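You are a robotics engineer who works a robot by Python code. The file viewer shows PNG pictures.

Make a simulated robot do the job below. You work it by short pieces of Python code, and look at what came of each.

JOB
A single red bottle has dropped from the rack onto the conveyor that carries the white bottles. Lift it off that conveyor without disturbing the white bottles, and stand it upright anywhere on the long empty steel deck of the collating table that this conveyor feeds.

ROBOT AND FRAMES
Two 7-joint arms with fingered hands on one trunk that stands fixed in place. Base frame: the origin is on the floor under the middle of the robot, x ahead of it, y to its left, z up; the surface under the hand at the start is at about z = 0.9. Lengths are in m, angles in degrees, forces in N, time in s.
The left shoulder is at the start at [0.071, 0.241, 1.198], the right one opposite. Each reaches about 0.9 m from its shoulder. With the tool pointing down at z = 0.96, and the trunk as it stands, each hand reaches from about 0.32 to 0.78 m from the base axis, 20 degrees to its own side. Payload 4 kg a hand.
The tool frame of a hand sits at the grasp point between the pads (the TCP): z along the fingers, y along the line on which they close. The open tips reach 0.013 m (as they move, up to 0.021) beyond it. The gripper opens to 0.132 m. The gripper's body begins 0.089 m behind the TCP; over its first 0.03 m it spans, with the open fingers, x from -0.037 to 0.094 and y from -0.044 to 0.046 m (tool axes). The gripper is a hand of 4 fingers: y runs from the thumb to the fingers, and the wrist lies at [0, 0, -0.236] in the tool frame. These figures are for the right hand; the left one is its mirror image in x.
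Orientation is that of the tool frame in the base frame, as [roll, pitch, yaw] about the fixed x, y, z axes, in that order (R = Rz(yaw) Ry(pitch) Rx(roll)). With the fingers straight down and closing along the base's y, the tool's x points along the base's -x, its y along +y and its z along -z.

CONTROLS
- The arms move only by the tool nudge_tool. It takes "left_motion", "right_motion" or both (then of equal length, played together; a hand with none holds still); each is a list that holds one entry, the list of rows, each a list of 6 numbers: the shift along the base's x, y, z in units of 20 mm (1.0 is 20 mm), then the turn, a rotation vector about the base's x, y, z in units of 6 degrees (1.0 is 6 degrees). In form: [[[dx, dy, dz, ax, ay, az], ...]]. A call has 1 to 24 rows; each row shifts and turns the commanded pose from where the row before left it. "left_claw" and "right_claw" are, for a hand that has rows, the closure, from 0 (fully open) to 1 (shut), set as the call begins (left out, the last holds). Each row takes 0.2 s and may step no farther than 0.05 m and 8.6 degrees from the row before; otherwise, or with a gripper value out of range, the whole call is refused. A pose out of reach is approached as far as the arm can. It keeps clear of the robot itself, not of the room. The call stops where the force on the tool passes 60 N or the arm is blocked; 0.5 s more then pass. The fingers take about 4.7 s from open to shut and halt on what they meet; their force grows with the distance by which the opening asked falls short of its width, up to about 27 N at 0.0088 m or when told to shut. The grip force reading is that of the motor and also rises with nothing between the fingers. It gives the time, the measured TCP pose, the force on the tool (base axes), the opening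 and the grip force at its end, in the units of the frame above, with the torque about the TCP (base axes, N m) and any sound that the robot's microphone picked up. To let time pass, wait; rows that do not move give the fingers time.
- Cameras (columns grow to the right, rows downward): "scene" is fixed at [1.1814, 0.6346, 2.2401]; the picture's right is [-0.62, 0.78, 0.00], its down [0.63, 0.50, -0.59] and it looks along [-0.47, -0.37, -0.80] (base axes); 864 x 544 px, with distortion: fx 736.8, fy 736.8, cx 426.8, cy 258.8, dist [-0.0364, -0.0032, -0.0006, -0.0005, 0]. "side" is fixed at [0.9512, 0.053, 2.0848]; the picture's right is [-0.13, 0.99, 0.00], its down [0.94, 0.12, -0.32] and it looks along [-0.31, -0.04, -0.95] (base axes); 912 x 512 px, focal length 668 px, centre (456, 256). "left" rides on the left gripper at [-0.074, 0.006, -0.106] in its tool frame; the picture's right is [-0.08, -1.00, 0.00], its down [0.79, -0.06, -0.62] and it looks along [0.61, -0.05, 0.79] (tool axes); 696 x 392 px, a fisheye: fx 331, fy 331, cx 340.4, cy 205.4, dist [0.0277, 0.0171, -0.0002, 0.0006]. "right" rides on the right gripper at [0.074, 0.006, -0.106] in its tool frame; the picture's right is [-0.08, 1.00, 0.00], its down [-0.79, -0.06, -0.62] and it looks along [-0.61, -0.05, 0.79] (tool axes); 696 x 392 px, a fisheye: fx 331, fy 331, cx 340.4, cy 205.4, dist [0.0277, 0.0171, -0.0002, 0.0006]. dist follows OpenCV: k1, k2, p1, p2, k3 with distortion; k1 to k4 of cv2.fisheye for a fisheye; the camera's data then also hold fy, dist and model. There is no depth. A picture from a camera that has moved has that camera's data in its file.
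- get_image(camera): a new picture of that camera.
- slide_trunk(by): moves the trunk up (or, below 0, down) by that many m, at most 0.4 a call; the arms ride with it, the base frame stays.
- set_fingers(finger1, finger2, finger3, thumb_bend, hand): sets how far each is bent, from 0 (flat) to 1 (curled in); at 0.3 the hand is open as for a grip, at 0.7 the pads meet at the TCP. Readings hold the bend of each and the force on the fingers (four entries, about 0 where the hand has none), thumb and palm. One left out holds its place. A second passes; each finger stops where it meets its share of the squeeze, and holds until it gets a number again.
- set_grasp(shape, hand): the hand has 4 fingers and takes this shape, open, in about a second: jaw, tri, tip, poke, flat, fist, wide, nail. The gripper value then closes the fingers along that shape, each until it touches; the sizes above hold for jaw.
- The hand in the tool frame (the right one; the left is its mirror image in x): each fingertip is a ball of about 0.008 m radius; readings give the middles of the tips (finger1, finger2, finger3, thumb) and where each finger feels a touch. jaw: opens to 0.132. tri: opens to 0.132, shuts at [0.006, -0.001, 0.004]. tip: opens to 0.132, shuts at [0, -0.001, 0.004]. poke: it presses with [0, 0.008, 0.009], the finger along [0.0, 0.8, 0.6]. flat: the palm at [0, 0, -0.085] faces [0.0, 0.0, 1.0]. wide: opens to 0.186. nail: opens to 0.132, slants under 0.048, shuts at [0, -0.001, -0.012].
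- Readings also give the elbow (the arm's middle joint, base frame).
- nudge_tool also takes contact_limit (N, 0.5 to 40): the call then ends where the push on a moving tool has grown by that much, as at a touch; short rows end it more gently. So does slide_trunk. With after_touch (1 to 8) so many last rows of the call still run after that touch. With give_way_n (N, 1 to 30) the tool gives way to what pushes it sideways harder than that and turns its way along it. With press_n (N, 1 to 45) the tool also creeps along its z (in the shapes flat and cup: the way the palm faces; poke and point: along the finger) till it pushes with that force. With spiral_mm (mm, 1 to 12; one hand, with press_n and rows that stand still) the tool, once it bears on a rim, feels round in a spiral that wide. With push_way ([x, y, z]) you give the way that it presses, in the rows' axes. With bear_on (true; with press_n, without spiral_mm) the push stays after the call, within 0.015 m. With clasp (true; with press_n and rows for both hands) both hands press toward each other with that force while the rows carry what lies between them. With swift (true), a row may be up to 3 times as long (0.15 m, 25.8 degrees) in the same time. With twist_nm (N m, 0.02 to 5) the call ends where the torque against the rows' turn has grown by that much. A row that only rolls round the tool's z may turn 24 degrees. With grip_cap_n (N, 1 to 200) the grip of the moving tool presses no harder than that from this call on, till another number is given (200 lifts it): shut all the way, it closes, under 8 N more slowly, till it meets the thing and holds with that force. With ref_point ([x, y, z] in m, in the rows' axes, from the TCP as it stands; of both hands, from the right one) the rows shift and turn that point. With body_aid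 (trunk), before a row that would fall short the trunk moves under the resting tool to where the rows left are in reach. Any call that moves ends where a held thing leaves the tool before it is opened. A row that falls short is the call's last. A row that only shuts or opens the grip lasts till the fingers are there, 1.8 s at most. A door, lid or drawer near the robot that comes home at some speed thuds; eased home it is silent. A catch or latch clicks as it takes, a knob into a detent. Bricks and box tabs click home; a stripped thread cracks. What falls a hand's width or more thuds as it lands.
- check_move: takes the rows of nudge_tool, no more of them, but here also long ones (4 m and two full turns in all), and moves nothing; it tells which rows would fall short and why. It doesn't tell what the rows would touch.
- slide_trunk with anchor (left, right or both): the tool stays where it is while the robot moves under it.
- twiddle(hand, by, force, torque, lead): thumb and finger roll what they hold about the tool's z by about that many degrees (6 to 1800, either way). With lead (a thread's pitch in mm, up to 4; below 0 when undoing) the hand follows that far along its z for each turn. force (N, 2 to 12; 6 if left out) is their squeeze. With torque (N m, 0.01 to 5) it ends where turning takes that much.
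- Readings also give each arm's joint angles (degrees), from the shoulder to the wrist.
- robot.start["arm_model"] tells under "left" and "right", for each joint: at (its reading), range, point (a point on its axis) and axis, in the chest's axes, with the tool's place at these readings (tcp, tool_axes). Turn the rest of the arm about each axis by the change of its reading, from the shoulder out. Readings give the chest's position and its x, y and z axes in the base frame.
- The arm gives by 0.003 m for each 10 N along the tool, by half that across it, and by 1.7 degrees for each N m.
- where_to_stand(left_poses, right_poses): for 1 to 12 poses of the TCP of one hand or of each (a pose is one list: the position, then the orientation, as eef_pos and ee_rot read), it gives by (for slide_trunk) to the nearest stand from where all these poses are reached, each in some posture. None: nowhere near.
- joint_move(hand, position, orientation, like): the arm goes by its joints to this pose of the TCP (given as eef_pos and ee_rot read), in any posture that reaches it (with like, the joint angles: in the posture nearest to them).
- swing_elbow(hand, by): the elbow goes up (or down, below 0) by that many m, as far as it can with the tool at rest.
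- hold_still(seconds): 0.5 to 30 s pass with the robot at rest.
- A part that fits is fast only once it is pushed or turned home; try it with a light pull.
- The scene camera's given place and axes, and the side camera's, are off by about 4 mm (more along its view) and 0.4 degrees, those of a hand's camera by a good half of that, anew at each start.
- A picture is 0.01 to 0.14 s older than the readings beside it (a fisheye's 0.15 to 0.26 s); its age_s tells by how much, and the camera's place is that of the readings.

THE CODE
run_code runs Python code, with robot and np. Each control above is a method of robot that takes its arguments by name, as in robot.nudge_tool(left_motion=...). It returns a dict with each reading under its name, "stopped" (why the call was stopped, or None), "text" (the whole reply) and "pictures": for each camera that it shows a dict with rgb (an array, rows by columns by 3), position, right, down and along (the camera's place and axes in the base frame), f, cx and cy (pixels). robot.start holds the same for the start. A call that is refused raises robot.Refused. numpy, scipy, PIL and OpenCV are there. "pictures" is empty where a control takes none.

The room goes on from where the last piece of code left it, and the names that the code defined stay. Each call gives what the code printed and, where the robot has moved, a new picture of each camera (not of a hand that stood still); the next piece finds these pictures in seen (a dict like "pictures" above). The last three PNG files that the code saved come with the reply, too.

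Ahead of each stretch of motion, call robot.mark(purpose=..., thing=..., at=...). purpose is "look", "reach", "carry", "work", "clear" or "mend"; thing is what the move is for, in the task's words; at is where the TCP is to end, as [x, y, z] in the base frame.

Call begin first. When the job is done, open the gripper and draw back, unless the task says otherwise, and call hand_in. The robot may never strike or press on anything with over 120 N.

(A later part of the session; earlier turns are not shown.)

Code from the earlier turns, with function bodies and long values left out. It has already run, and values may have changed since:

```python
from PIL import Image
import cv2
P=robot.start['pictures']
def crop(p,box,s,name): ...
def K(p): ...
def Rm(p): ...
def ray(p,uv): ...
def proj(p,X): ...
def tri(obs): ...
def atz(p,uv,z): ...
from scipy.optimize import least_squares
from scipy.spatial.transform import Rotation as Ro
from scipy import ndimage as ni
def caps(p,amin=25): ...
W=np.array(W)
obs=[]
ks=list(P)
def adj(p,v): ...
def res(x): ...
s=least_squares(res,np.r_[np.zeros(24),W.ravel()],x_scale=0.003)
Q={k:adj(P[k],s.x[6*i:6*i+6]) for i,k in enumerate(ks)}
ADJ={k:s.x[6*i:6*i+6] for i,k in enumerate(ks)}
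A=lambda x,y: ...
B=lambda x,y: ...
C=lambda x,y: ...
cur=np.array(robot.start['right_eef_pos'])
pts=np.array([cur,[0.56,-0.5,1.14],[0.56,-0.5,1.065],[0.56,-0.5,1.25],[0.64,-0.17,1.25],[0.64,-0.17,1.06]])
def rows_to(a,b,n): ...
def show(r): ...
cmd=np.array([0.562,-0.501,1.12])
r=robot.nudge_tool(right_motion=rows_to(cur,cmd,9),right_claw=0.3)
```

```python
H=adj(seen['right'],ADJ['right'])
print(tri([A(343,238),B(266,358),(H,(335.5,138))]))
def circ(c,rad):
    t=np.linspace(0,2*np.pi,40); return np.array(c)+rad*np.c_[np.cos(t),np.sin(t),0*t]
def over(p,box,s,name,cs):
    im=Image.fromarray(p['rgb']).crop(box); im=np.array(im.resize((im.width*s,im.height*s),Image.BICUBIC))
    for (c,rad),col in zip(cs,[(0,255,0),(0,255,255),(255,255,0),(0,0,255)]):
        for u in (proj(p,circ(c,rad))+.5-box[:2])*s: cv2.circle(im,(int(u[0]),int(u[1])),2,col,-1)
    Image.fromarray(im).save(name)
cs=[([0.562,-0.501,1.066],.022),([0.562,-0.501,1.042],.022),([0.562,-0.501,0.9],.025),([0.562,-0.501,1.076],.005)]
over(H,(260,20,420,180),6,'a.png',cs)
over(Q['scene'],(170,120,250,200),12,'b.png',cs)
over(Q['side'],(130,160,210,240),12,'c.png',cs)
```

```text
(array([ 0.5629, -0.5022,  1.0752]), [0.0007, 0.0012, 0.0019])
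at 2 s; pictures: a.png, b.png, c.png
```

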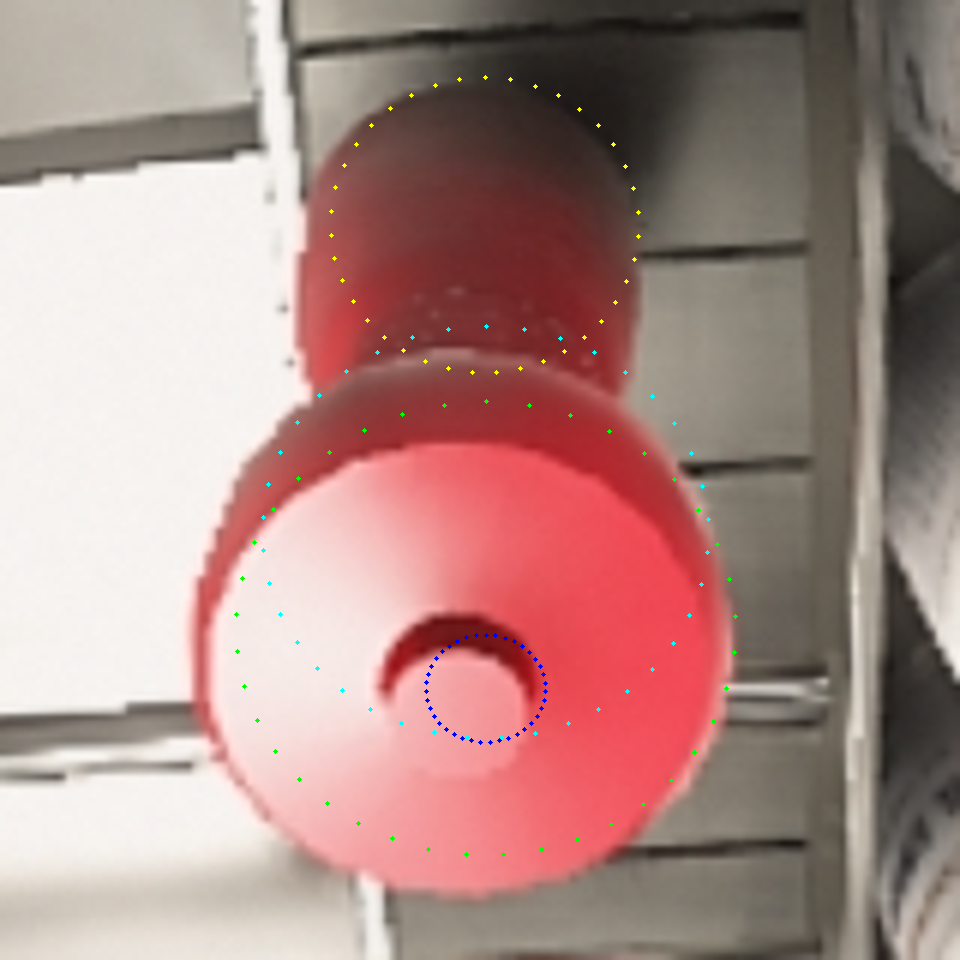

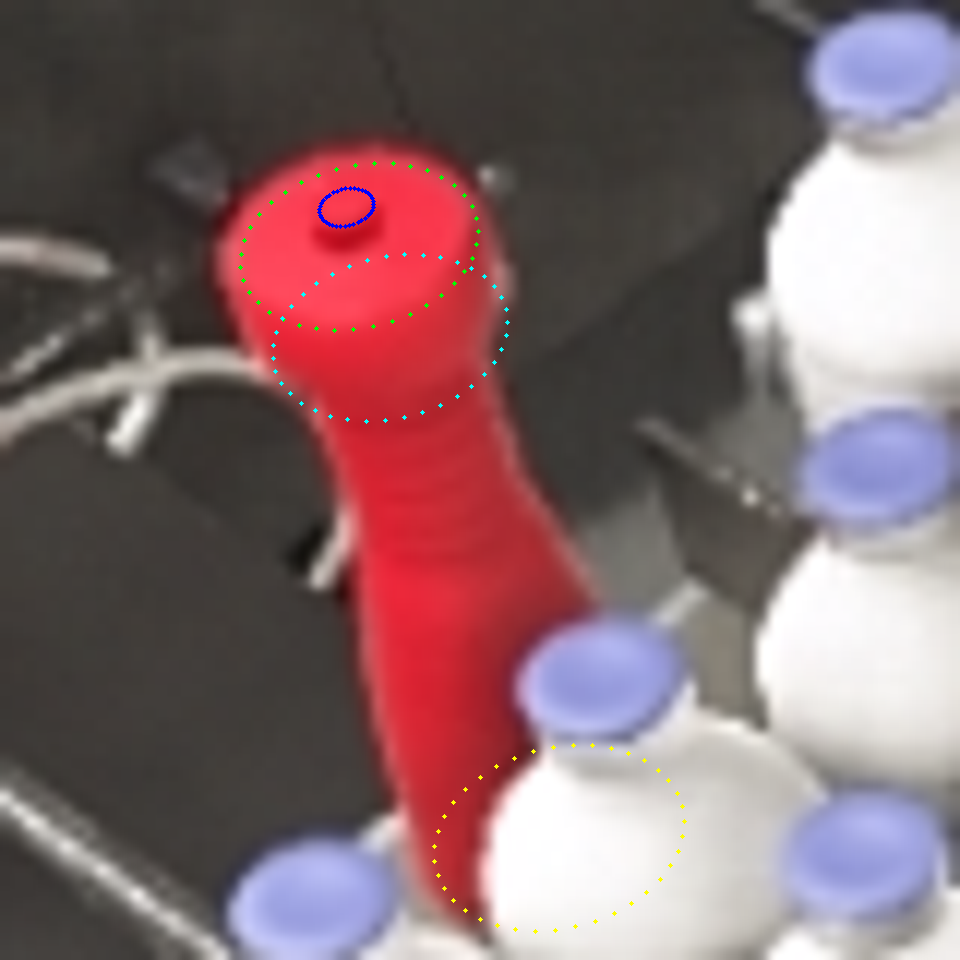

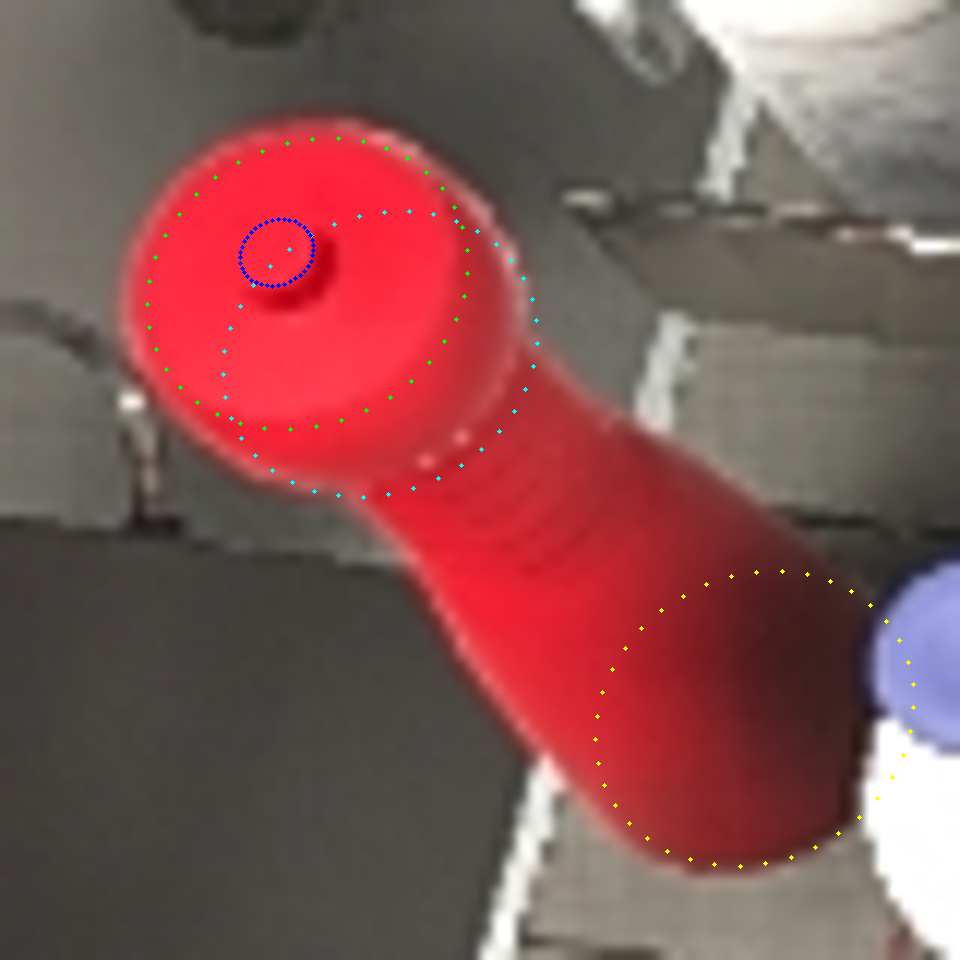

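```python
g=np.array([0.564,-0.5025,1.036])
robot.mark(purpose='reach',thing='red bottle',at=list(map(float,g)))
r=robot.nudge_tool(right_motion=rows_to(r['right_eef_pos'],g,7),right_claw=0.41)
show(r)
if not r['stopped'] and np.linalg.norm(r['right_force'])<3 and max(r['right_finger forces'])<0.6:
    r=robot.nudge_tool(right_motion=[[[0]*6]*6],right_claw=1.0,grip_cap_n=14)
    show(r)
```

```text
stopped None
time: 4.3
right_eef_pos: [0.5619, -0.5036, 1.0347]
right_ee_rot: [-180.0, 0.0, 180.0]
right_force: [0.7, -1.0, 0.6]
right_ft_torque: [0.02, -0.01, -0.01]
right_grip_width: 0.0777
right_grasp_force: 0.1
right_shape: jaw
right_bend: [0.46, 0.46, 0.46, 0.47]
right_finger forces: [0.0, 0.0, 0.0, 0.0, 0.1, 0.0]
right_fingertips: [[0.0233, 0.0468, 0.0058], [0.0001, 0.0469, 0.0054], [-0.0234, 0.047, 0.006], [-0.0009, -0.0475, 0.0038]]
right_joint angles: [141.3, 47.0, 18.9, 74.3, 129.9, 71.3, 90.9]
right_elbow: [0.2565, -0.4806, 1.3566]
right joints allow a turn about the tool's z of: [100.0, -270.0]
trunk travel left (down, up): [-0.211, 0.14]
chest position: [0.0499, -0.0007, 1.2006]
chest axes: [[0.997, 0.0, -0.078], [0.0, 1.0, 0.0], [0.078, 0.0, 0.997]]
stopped None
time: 8.8
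right_eef_pos: [0.5619, -0.5036, 1.0342]
right_ee_rot: [-180.0, 0.0, 180.0]
right_force: [0.5, -0.1, -0.4]
right_mean force: [-0.13, -0.04, -0.01]
right_ft_torque: [0.01, -0.03, -0.03]
right_grip_width: 0.0195
right_grasp_force: 13.9
right_shape: jaw
right_bend: [0.71, 0.63, 0.73, 0.61]
right_finger forces: [3.2, 5.3, 1.3, 0.0, 9.6, 0.1]
right_fingertips: [[0.0233, 0.0059, 0.0039], [0.0, 0.0199, 0.005], [-0.0221, 0.0017, 0.0027], [-0.0004, -0.023, 0.0024]]
right_touch: [[0.0182, 0.0175, -0.0118], [0.0001, 0.0151, 0.0058], [-0.0174, 0.015, -0.0121], [0.0014, -0.0196, -0.0036]]
right_joint angles: [141.3, 47.0, 18.9, 74.3, 129.9, 71.3, 90.9]
right_elbow: [0.2565, -0.4806, 1.3566]
right joints allow a turn about the tool's z of: [100.0, -270.0]
trunk travel left (down, up): [-0.211, 0.14]
chest position: [0.05, -0.0007, 1.2005]
chest axes: [[0.9969, 0.0, -0.0781], [0.0, 1.0, 0.0], [0.0781, 0.0, 0.9969]]
at 9 s; pictures: scene, right, side
```

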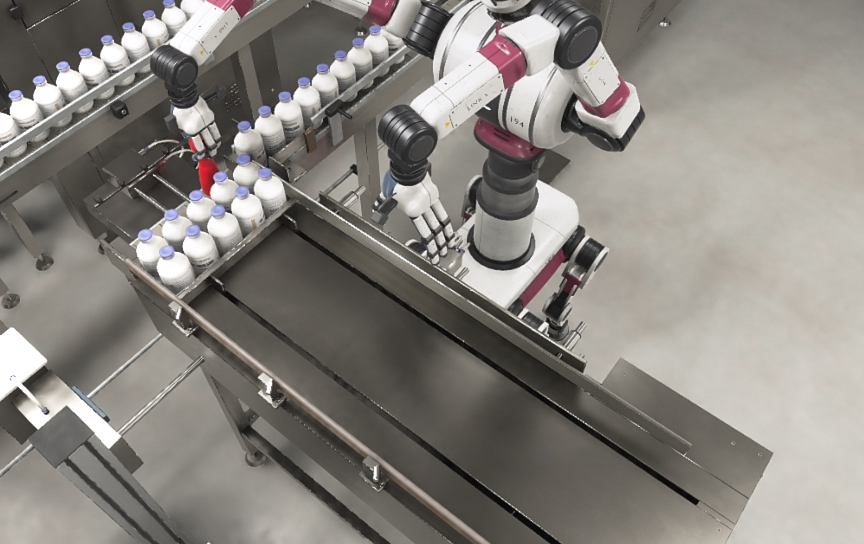

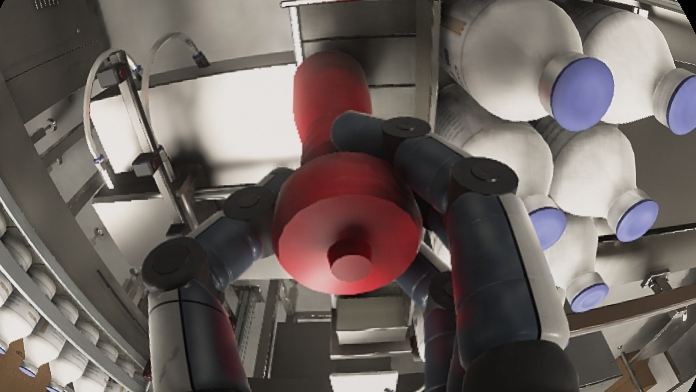

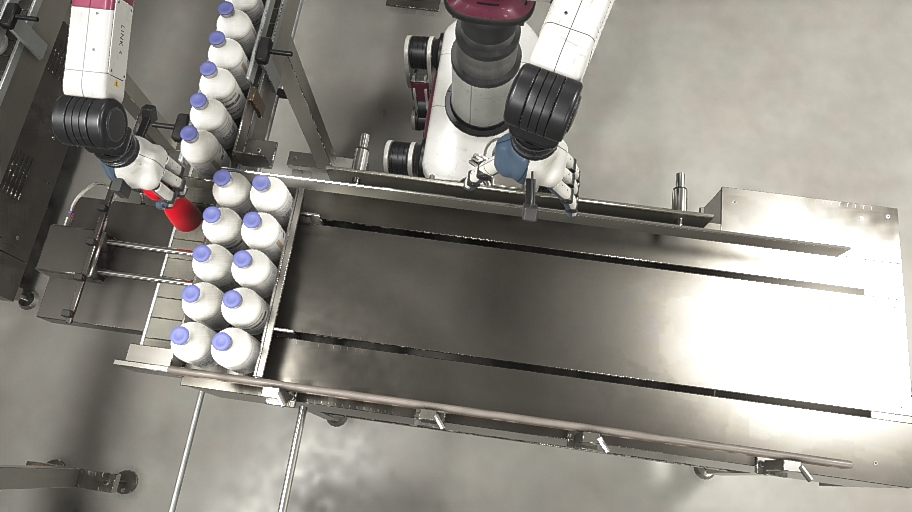

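```python
G=seen
robot.mark(purpose='carry',thing='red bottle',at=[0.64,-0.16,1.034])
p0=np.array(r['right_eef_pos'])
r=robot.nudge_tool(right_motion=rows_to(p0,p0+[0,0,0.18],11))
show(r)
```

```text
stopped None
time: 11.6
right_eef_pos: [0.5632, -0.5033, 1.2144]
right_ee_rot: [179.9, 0.0, -179.9]
right_force: [-0.1, -0.6, -0.6]
right_ft_torque: [0.01, 0.01, -0.01]
right_grip_width: 0.019
right_grasp_force: 14.3
right_shape: jaw
right_bend: [0.71, 0.63, 0.73, 0.61]
right_finger forces: [3.6, 6.2, 1.9, 0.0, 11.4, 0.1]
right_fingertips: [[0.0233, 0.0059, 0.0039], [0.0, 0.0199, 0.005], [-0.0232, 0.0006, 0.002], [-0.0004, -0.023, 0.0024]]
right_touch: [[0.0176, 0.0176, -0.0122], [-0.0002, 0.0143, 0.0048], [-0.0177, 0.0132, -0.0124], [0.0011, -0.0192, -0.0043]]
right_joint angles: [148.7, 39.3, 23.4, 55.7, 135.2, 94.6, 84.0]
right_elbow: [0.2519, -0.4493, 1.4026]
right joints allow a turn about the tool's z of: [100.0, -260.0]
trunk travel left (down, up): [-0.211, 0.14]
chest position: [0.0502, -0.0007, 1.2005]
chest axes: [[0.9969, 0.0, -0.0782], [0.0, 1.0, 0.0], [0.0782, 0.0, 0.9969]]
at 12 s; pictures: scene, right, side
```

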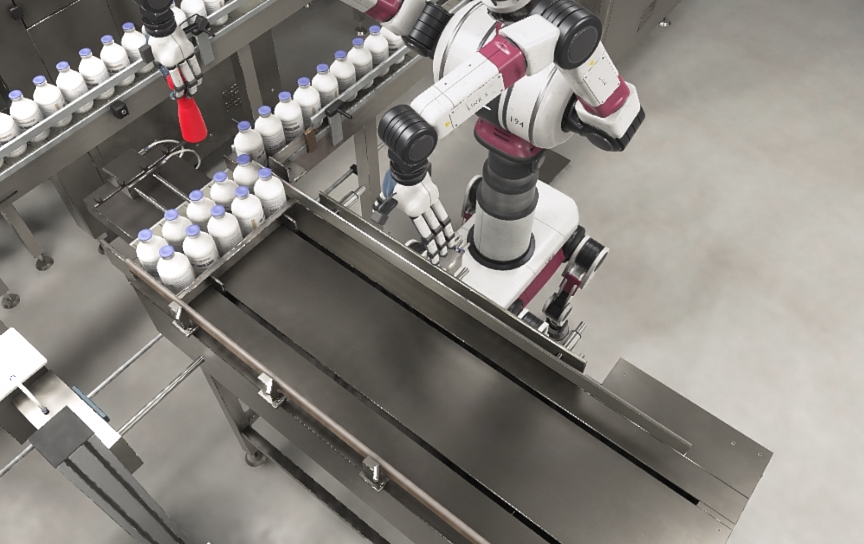

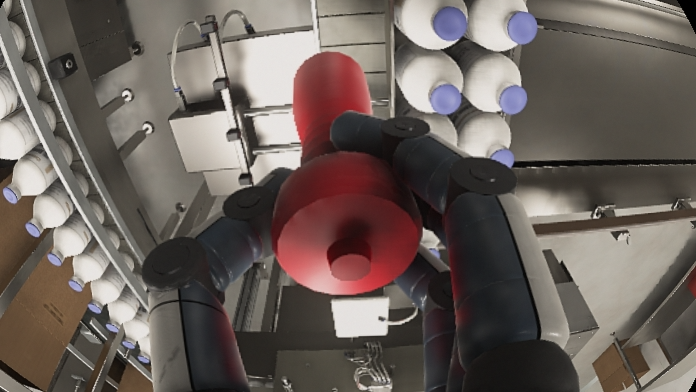

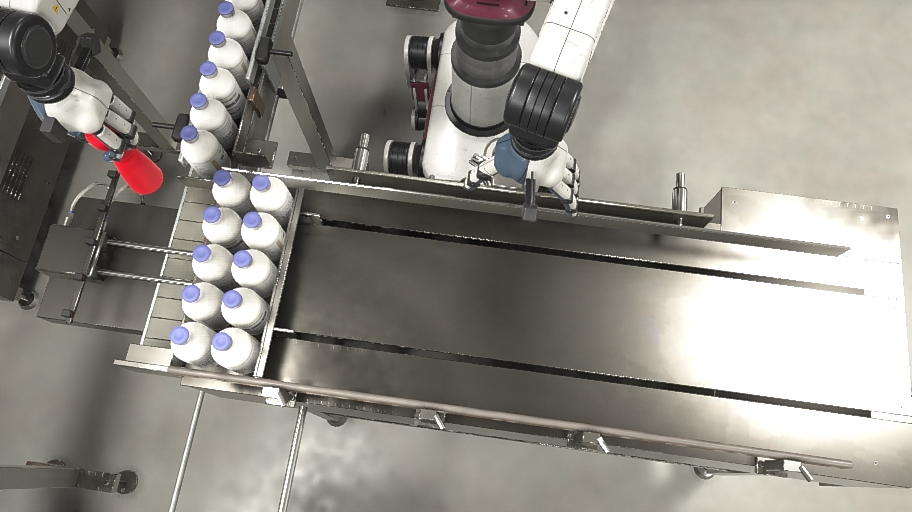

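```python
S={k:adj(seen[k],ADJ[k]) for k in('scene','side','right')}
tcp=np.array(r['right_eef_pos'])
print('nub',atz(S['right'],(350,267),1.075+.18)-tcp)
cs=[(tcp+[0,-0.007,-0.134],.024),(tcp+[0,-0.005,-0.09],.025),(tcp+[0,0,0.033],.0215)]
over(S['right'],(250,30,450,310),4,'a.png',cs)
over(S['scene'],(150,70,230,150),12,'b.png',cs)
over(S['side'],(80,120,170,210),11,'c.png',cs)
```

```text
nub [0.0022 0.0032 0.0406]
at 12 s; pictures: a.png, b.png, c.png
```

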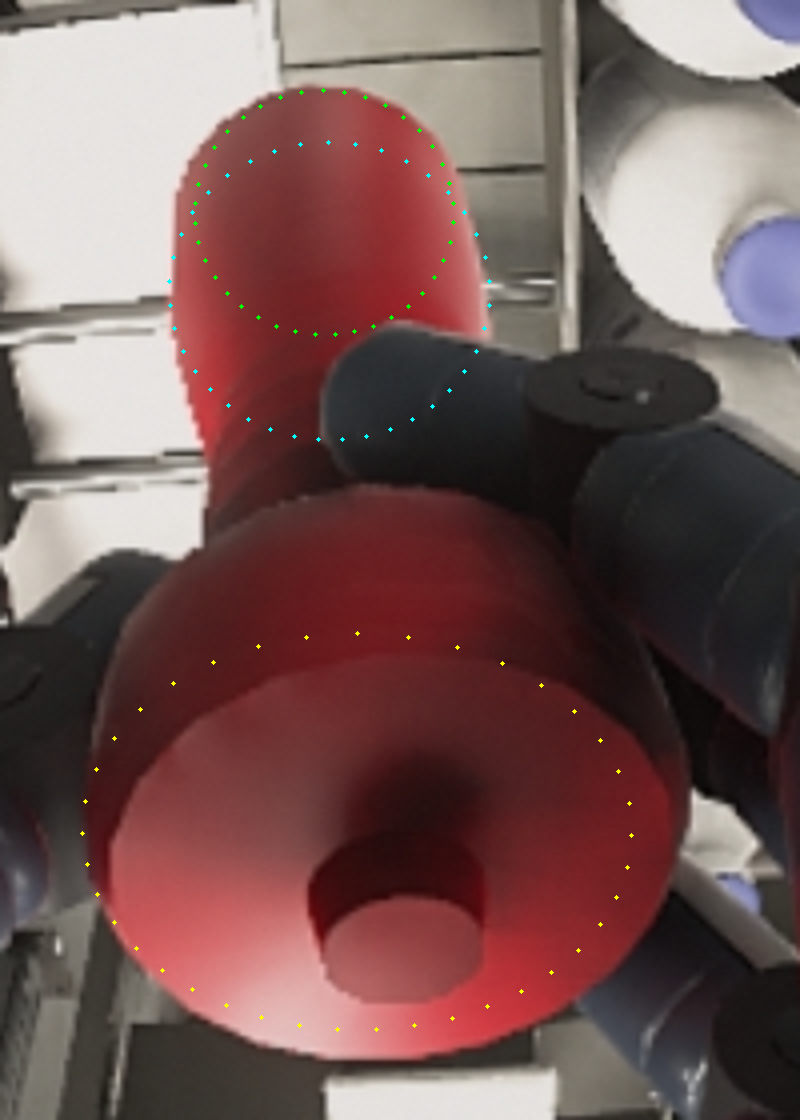

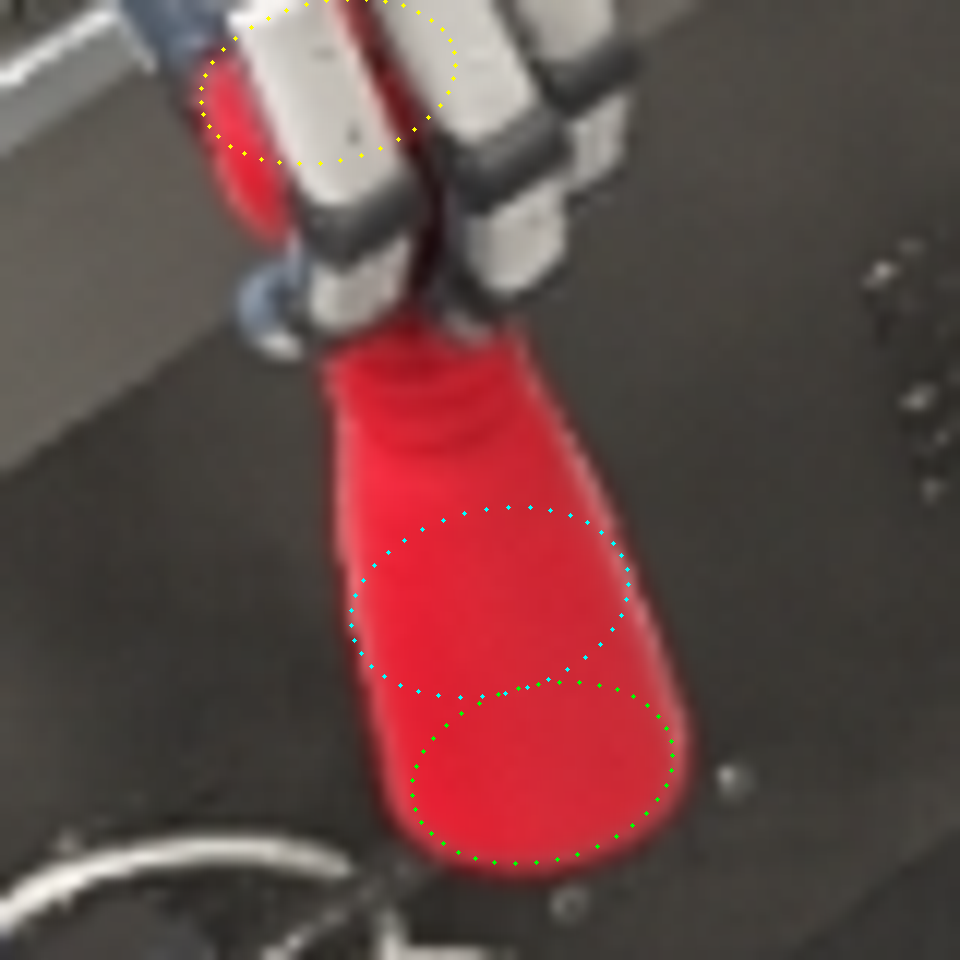

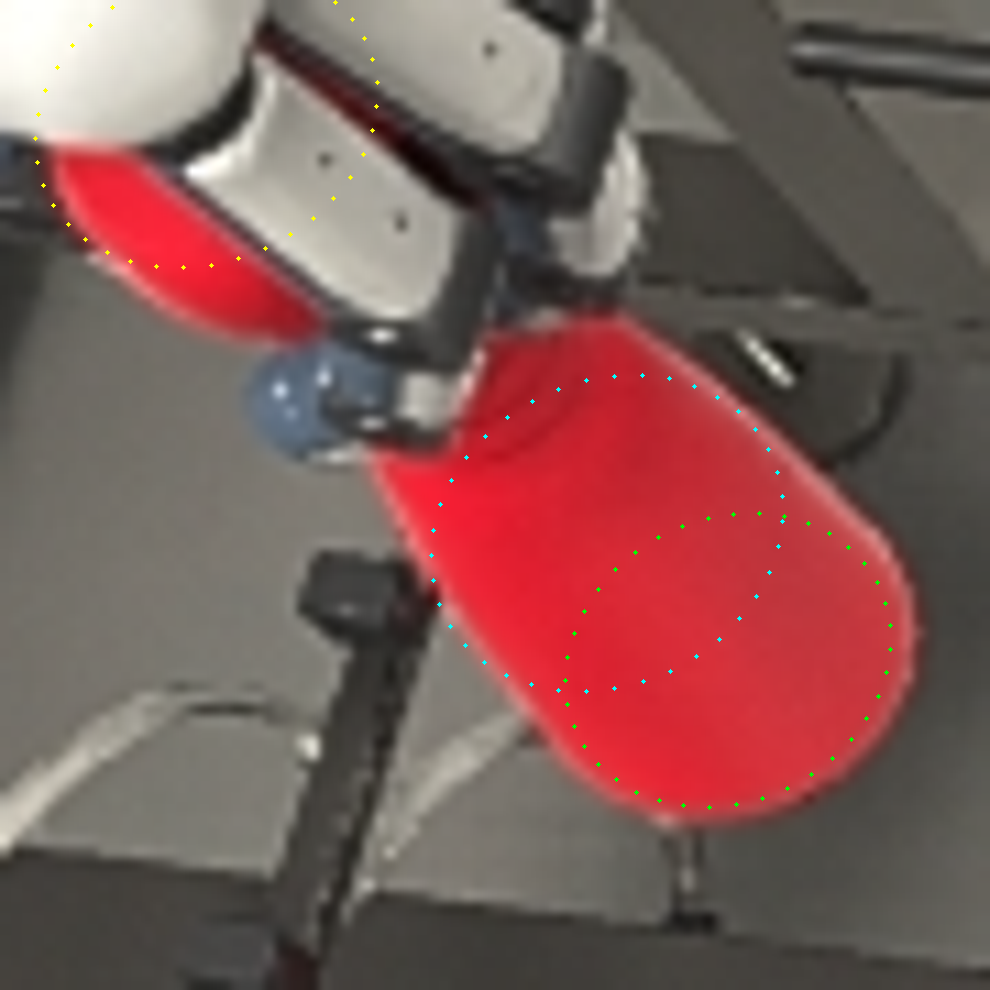

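```python
from scipy.interpolate import PchipInterpolator
def path_rows(wps,n,rot=(0,0,0)):
    wps=np.array(wps,float); d=np.r_[0,np.cumsum(np.linalg.norm(np.diff(wps,axis=0),axis=1))]
    f=PchipInterpolator(d/d[-1],wps); t=np.linspace(0,1,n+1); s=0.7*(3*t**2-2*t**3)+0.3*t
    pts=f(s)
    return [[[float(v) for v in dp/0.02]+[float(v) for v in np.array(rot)*ds/6] for dp,ds in zip(np.diff(pts,axis=0),np.diff(s))]]
rows=path_rows([tcp,[0.612,-0.28,1.214],[0.631,-0.185,1.165],[0.635,-0.165,1.09],[0.635,-0.165,1.05]],20,(3.8,-0.6,0))
c=robot.check_move(right_motion=rows); print(c['text'])
if 'every row is in reach' in c['text']:
    robot.mark(purpose='carry',thing='red bottle',at=[0.635,-0.165,1.034])
    r=robot.nudge_tool(right_motion=rows); show(r)
```

```text
every row is in reach
right fingertips at the last pose, as now bent (base frame): [[0.612, -0.16, 1.047], [0.635, -0.145, 1.047], [0.658, -0.164, 1.049], [0.635, -0.188, 1.047]]
stopped None
time: 16.1
right_eef_pos: [0.6343, -0.1658, 1.0508]
right_ee_rot: [176.3, 0.8, 179.9]
right_force: [-0.6, 0.4, -0.5]
right_ft_torque: [0.01, 0.0, 0.02]
right_grip_width: 0.0187
right_grasp_force: 13.3
right_shape: jaw
right_bend: [0.71, 0.63, 0.73, 0.61]
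right_finger forces: [3.0, 7.9, 1.3, 0.1, 11.2, 0.1]
right_fingertips: [[0.0232, 0.0048, 0.0043], [0.0, 0.0199, 0.005], [-0.0232, 0.0006, 0.002], [0.0003, -0.0231, 0.0028]]
right_touch: [[0.0175, 0.0163, -0.0123], [0.0003, 0.0141, 0.0045], [-0.0178, 0.014, -0.0134], [0.0005, -0.0195, -0.0051]]
right_joint angles: [129.2, 16.8, 39.8, 71.5, 139.3, 68.4, 120.3]
right_elbow: [0.3593, -0.3208, 1.3695]
right joints allow a turn about the tool's z of: [60.0, -300.0]
trunk travel left (down, up): [-0.211, 0.14]
chest position: [0.0501, -0.0008, 1.2001]
chest axes: [[0.9969, 0.0, -0.0787], [0.0, 1.0, 0.0001], [0.0787, -0.0001, 0.9969]]
at 16 s; pictures: scene, right, side
```

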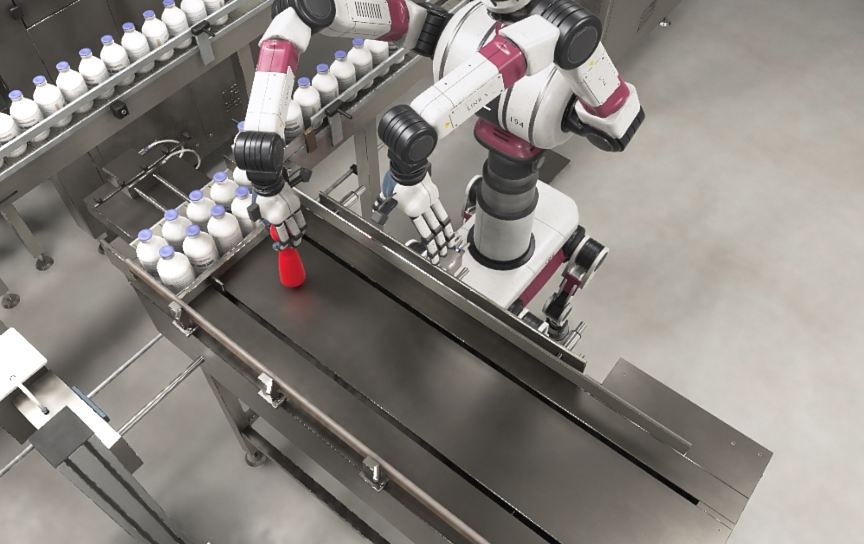

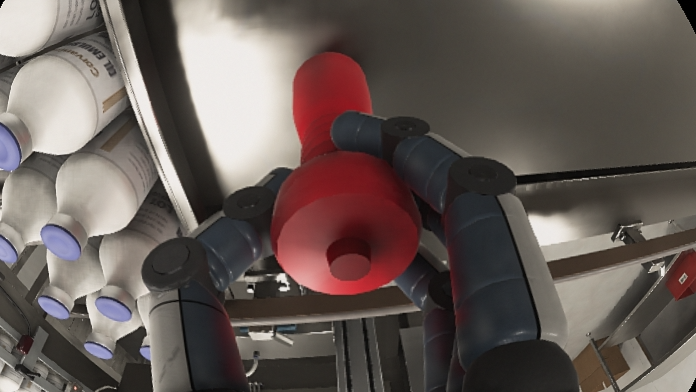

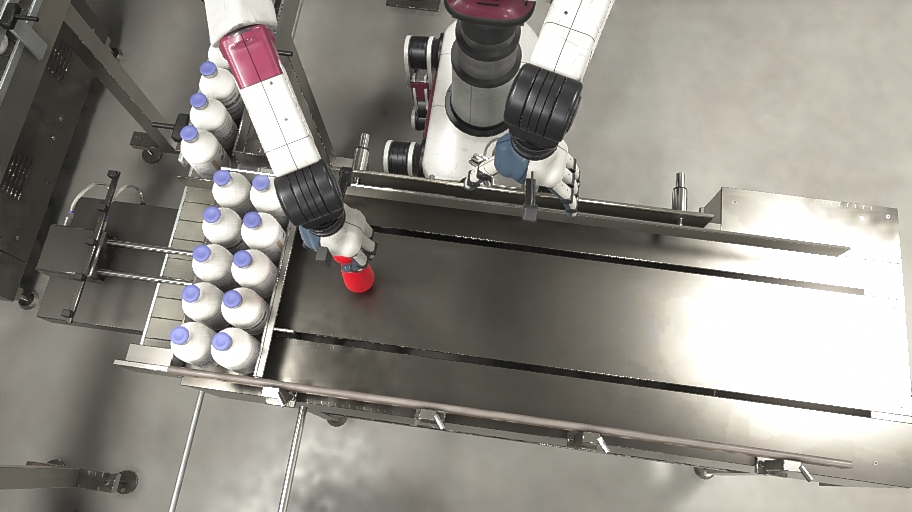

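```python
r=robot.nudge_tool(right_motion=[[[0,0,-0.2,0,0,0]]*2+[[0,0,-0.1,0,0,0]]*10],contact_limit=3.0); show(r)
```

```text
stopped stopped in row 9 (right hand): the force on the tool changed by as much as was asked; the commanded pose now lies on the row's line, as far along as the tool got
time: 18.3
right_eef_pos: [0.6348, -0.1648, 1.0345]
right_ee_rot: [176.3, 0.8, 179.9]
right_force: [-0.3, 0.0, -0.6]
right_ft_torque: [-0.03, 0.02, 0.0]
right_grip_width: 0.0186
right_grasp_force: 13.9
right_shape: jaw
right_bend: [0.71, 0.63, 0.73, 0.61]
right_finger forces: [3.0, 7.9, 1.4, 0.1, 11.7, 0.0]
right_fingertips: [[0.0232, 0.0048, 0.0043], [-0.0002, 0.0199, 0.0035], [-0.0232, 0.0006, 0.002], [0.0003, -0.0231, 0.0028]]
right_touch: [[0.0183, 0.0172, -0.0127], [0.0007, 0.0139, 0.0042], [-0.0175, 0.0143, -0.0127], [0.001, -0.0192, -0.0039]]
right_joint angles: [127.9, 16.8, 39.4, 72.2, 138.7, 66.5, 120.7]
right_elbow: [0.3604, -0.3214, 1.3609]
right joints allow a turn about the tool's z of: [60.0, -300.0]
trunk travel left (down, up): [-0.211, 0.14]
chest position: [0.05, -0.0007, 1.2001]
chest axes: [[0.9969, 0.0, -0.0787], [0.0, 1.0, 0.0], [0.0787, 0.0, 0.9969]]
stopped in row 9 (right hand): the force on the tool changed by as much as was asked; the commanded pose now lies on the row's line, as far along as the tool got
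at 18 s; pictures: scene, right, side
```

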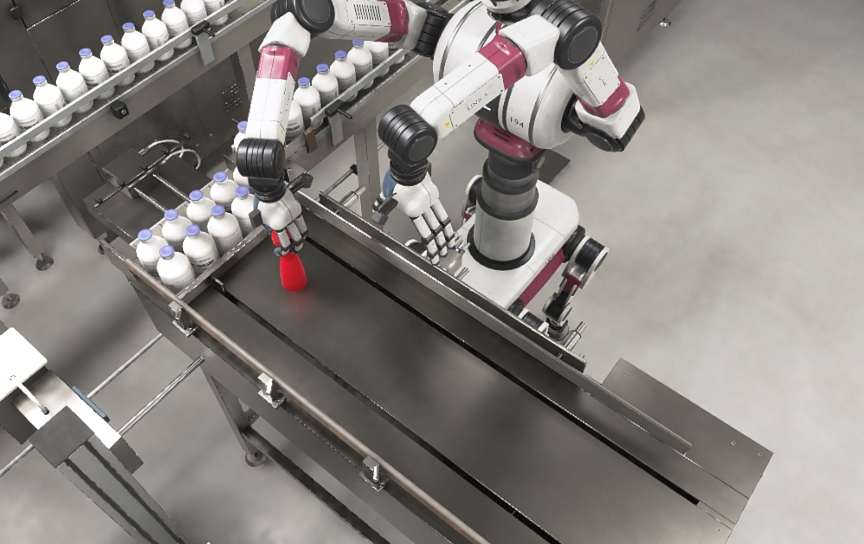

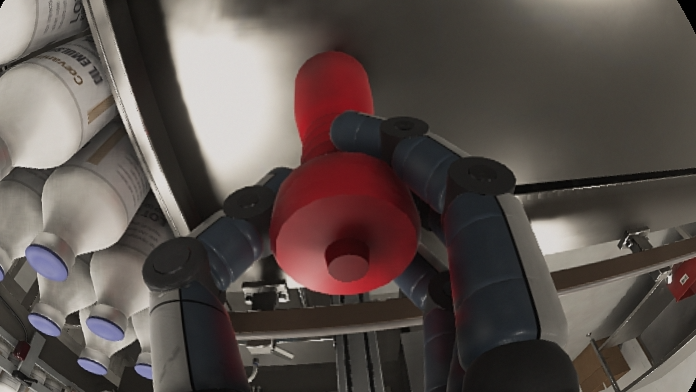

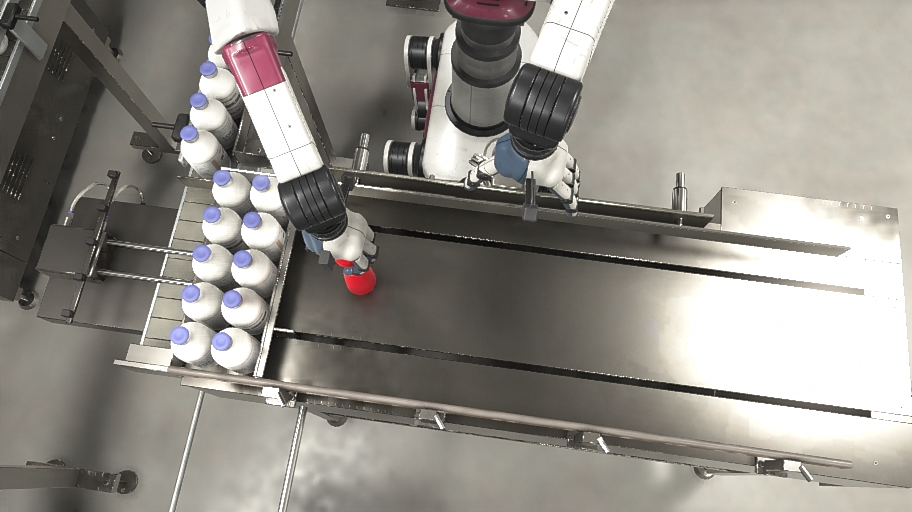

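```python
p0=np.array(r['right_eef_pos']); p1=p0+[0,0,0.15]
robot.mark(purpose='clear',thing='red bottle',at=list(map(float,p1)))
r=robot.nudge_tool(right_motion=[[[0]*6]*12],right_claw=0.25); show(r)
if r['right_grip_width']>0.075 and max(r['right_finger forces'])<0.5:
    r=robot.nudge_tool(right_motion=rows_to(p0,p1,9),right_claw=0.0); show(r)
```

```text
stopped None
time: 22.2
right_eef_pos: [0.6349, -0.1649, 1.0344]
right_ee_rot: [176.3, 0.8, 179.9]
right_force: [0.9, 0.1, 0.5]
right_mean force: [0.06, -0.02, -0.02]
right_ft_torque: [-0.03, 0.01, -0.02]
right_grip_width: 0.0994
right_grasp_force: 0.1
right_shape: jaw
right_bend: [0.4, 0.4, 0.4, 0.4]
right_finger forces: [0.0, 0.0, 0.0, 0.0, 0.0, 0.1]
right_fingertips: [[0.0231, 0.0576, 0.0045], [-0.0004, 0.0574, 0.0056], [-0.0231, 0.057, 0.0054], [0.0007, -0.0585, 0.0041]]
right_joint angles: [127.9, 16.8, 39.5, 72.2, 138.7, 66.5, 120.7]
right_elbow: [0.3604, -0.3214, 1.3609]
right joints allow a turn about the tool's z of: [60.0, -300.0]
trunk travel left (down, up): [-0.211, 0.14]
chest position: [0.0502, -0.0007, 1.2001]
chest axes: [[0.9969, 0.0, -0.0788], [0.0, 1.0, 0.0], [0.0788, 0.0, 0.9969]]
stopped None
time: 24.5
right_eef_pos: [0.6351, -0.1652, 1.1849]
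right_ee_rot: [176.3, 0.8, 179.9]
right_force: [-0.3, 0.1, 0.2]
right_ft_torque: [0.01, 0.03, -0.02]
right_grip_width: 0.1318
right_grasp_force: 0.1
right_shape: jaw
right_bend: [0.3, 0.3, 0.3, 0.29]
right_finger forces: [0.1, 0.0, 0.0, 0.1, 0.0, 0.1]
right_fingertips: [[0.0237, 0.0742, 0.0049], [-0.0004, 0.0734, 0.0062], [-0.0237, 0.0742, 0.0058], [-0.0003, -0.0763, 0.0048]]
right_joint angles: [135.9, 14.1, 44.1, 58.3, 143.4, 86.1, 116.5]
right_elbow: [0.3376, -0.3033, 1.4045]
right joints allow a turn about the tool's z of: [60.0, -300.0]
trunk travel left (down, up): [-0.211, 0.14]
chest position: [0.0502, -0.0007, 1.2001]
chest axes: [[0.9969, 0.0, -0.0788], [0.0, 1.0, 0.0], [0.0788, 0.0, 0.9969]]
at 25 s; pictures: scene, right, side
```

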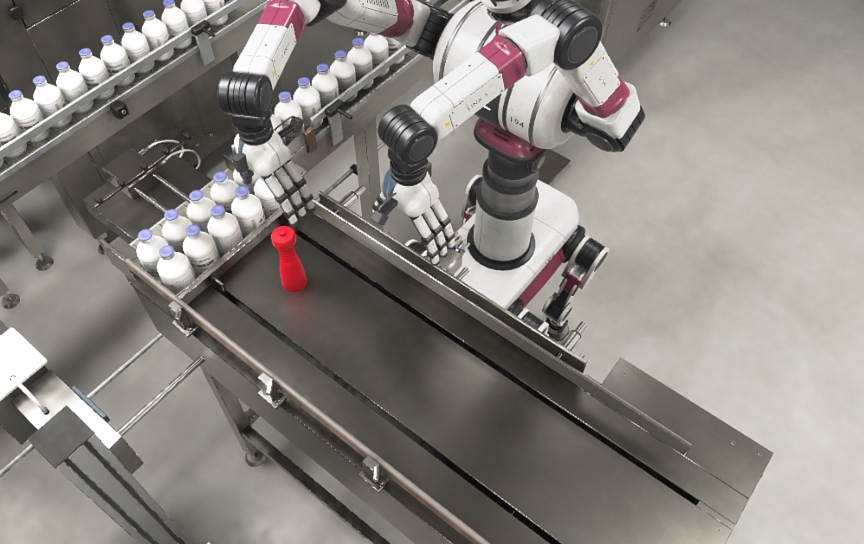

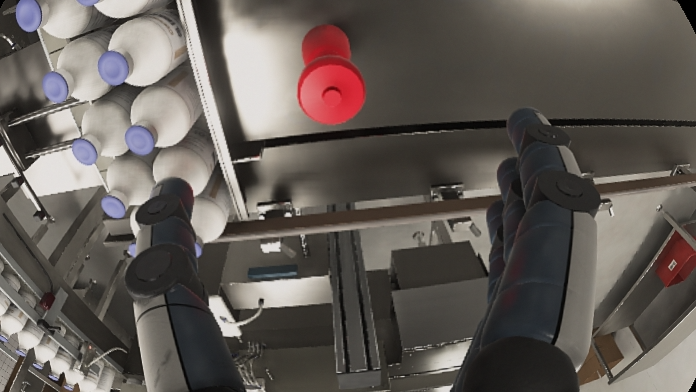

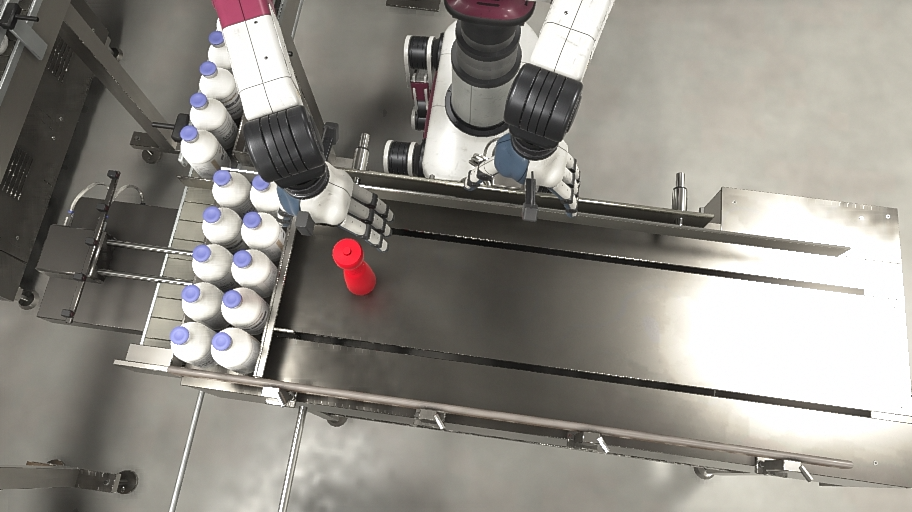

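```python
S={k:adj(seen[k],ADJ[k]) for k in('scene','side','right')}
print('nub',tri([(S['scene'],(282.5,232)),(S['side'],(346.5,250.5)),(S['right'],(331.5,97.5))]))
a=caps(P['side']);b=caps(seen['side'])
for u in b: print(u.round(0), round(np.linalg.norm(a[:,:2]-u[:2],axis=1).min(),2))
```

```text
nub (array([ 0.6379, -0.1633,  1.0731]), [0.0018, 0.0009, 0.0021])
[216.  37. 158.] 31.62
[207.  68. 183.] 35.61
[198. 100. 193.] 6.39
[188. 133. 212.] 0.04
[221. 177. 218.] 0.1
[259. 183. 169.] 1.43
[211. 214. 228.] 0.07
[251. 219. 231.] 0.1
[201. 253. 240.] 0.06
[241. 258. 244.] 0.04
[190. 293. 255.] 0.07
[231. 299. 260.] 0.03
[179. 335. 276.] 0.0
[221. 341. 283.] 0.0
at 25 s; pictures: none, as the robot has not moved
```

Request:
hand_in()

```text
Handed in.
```

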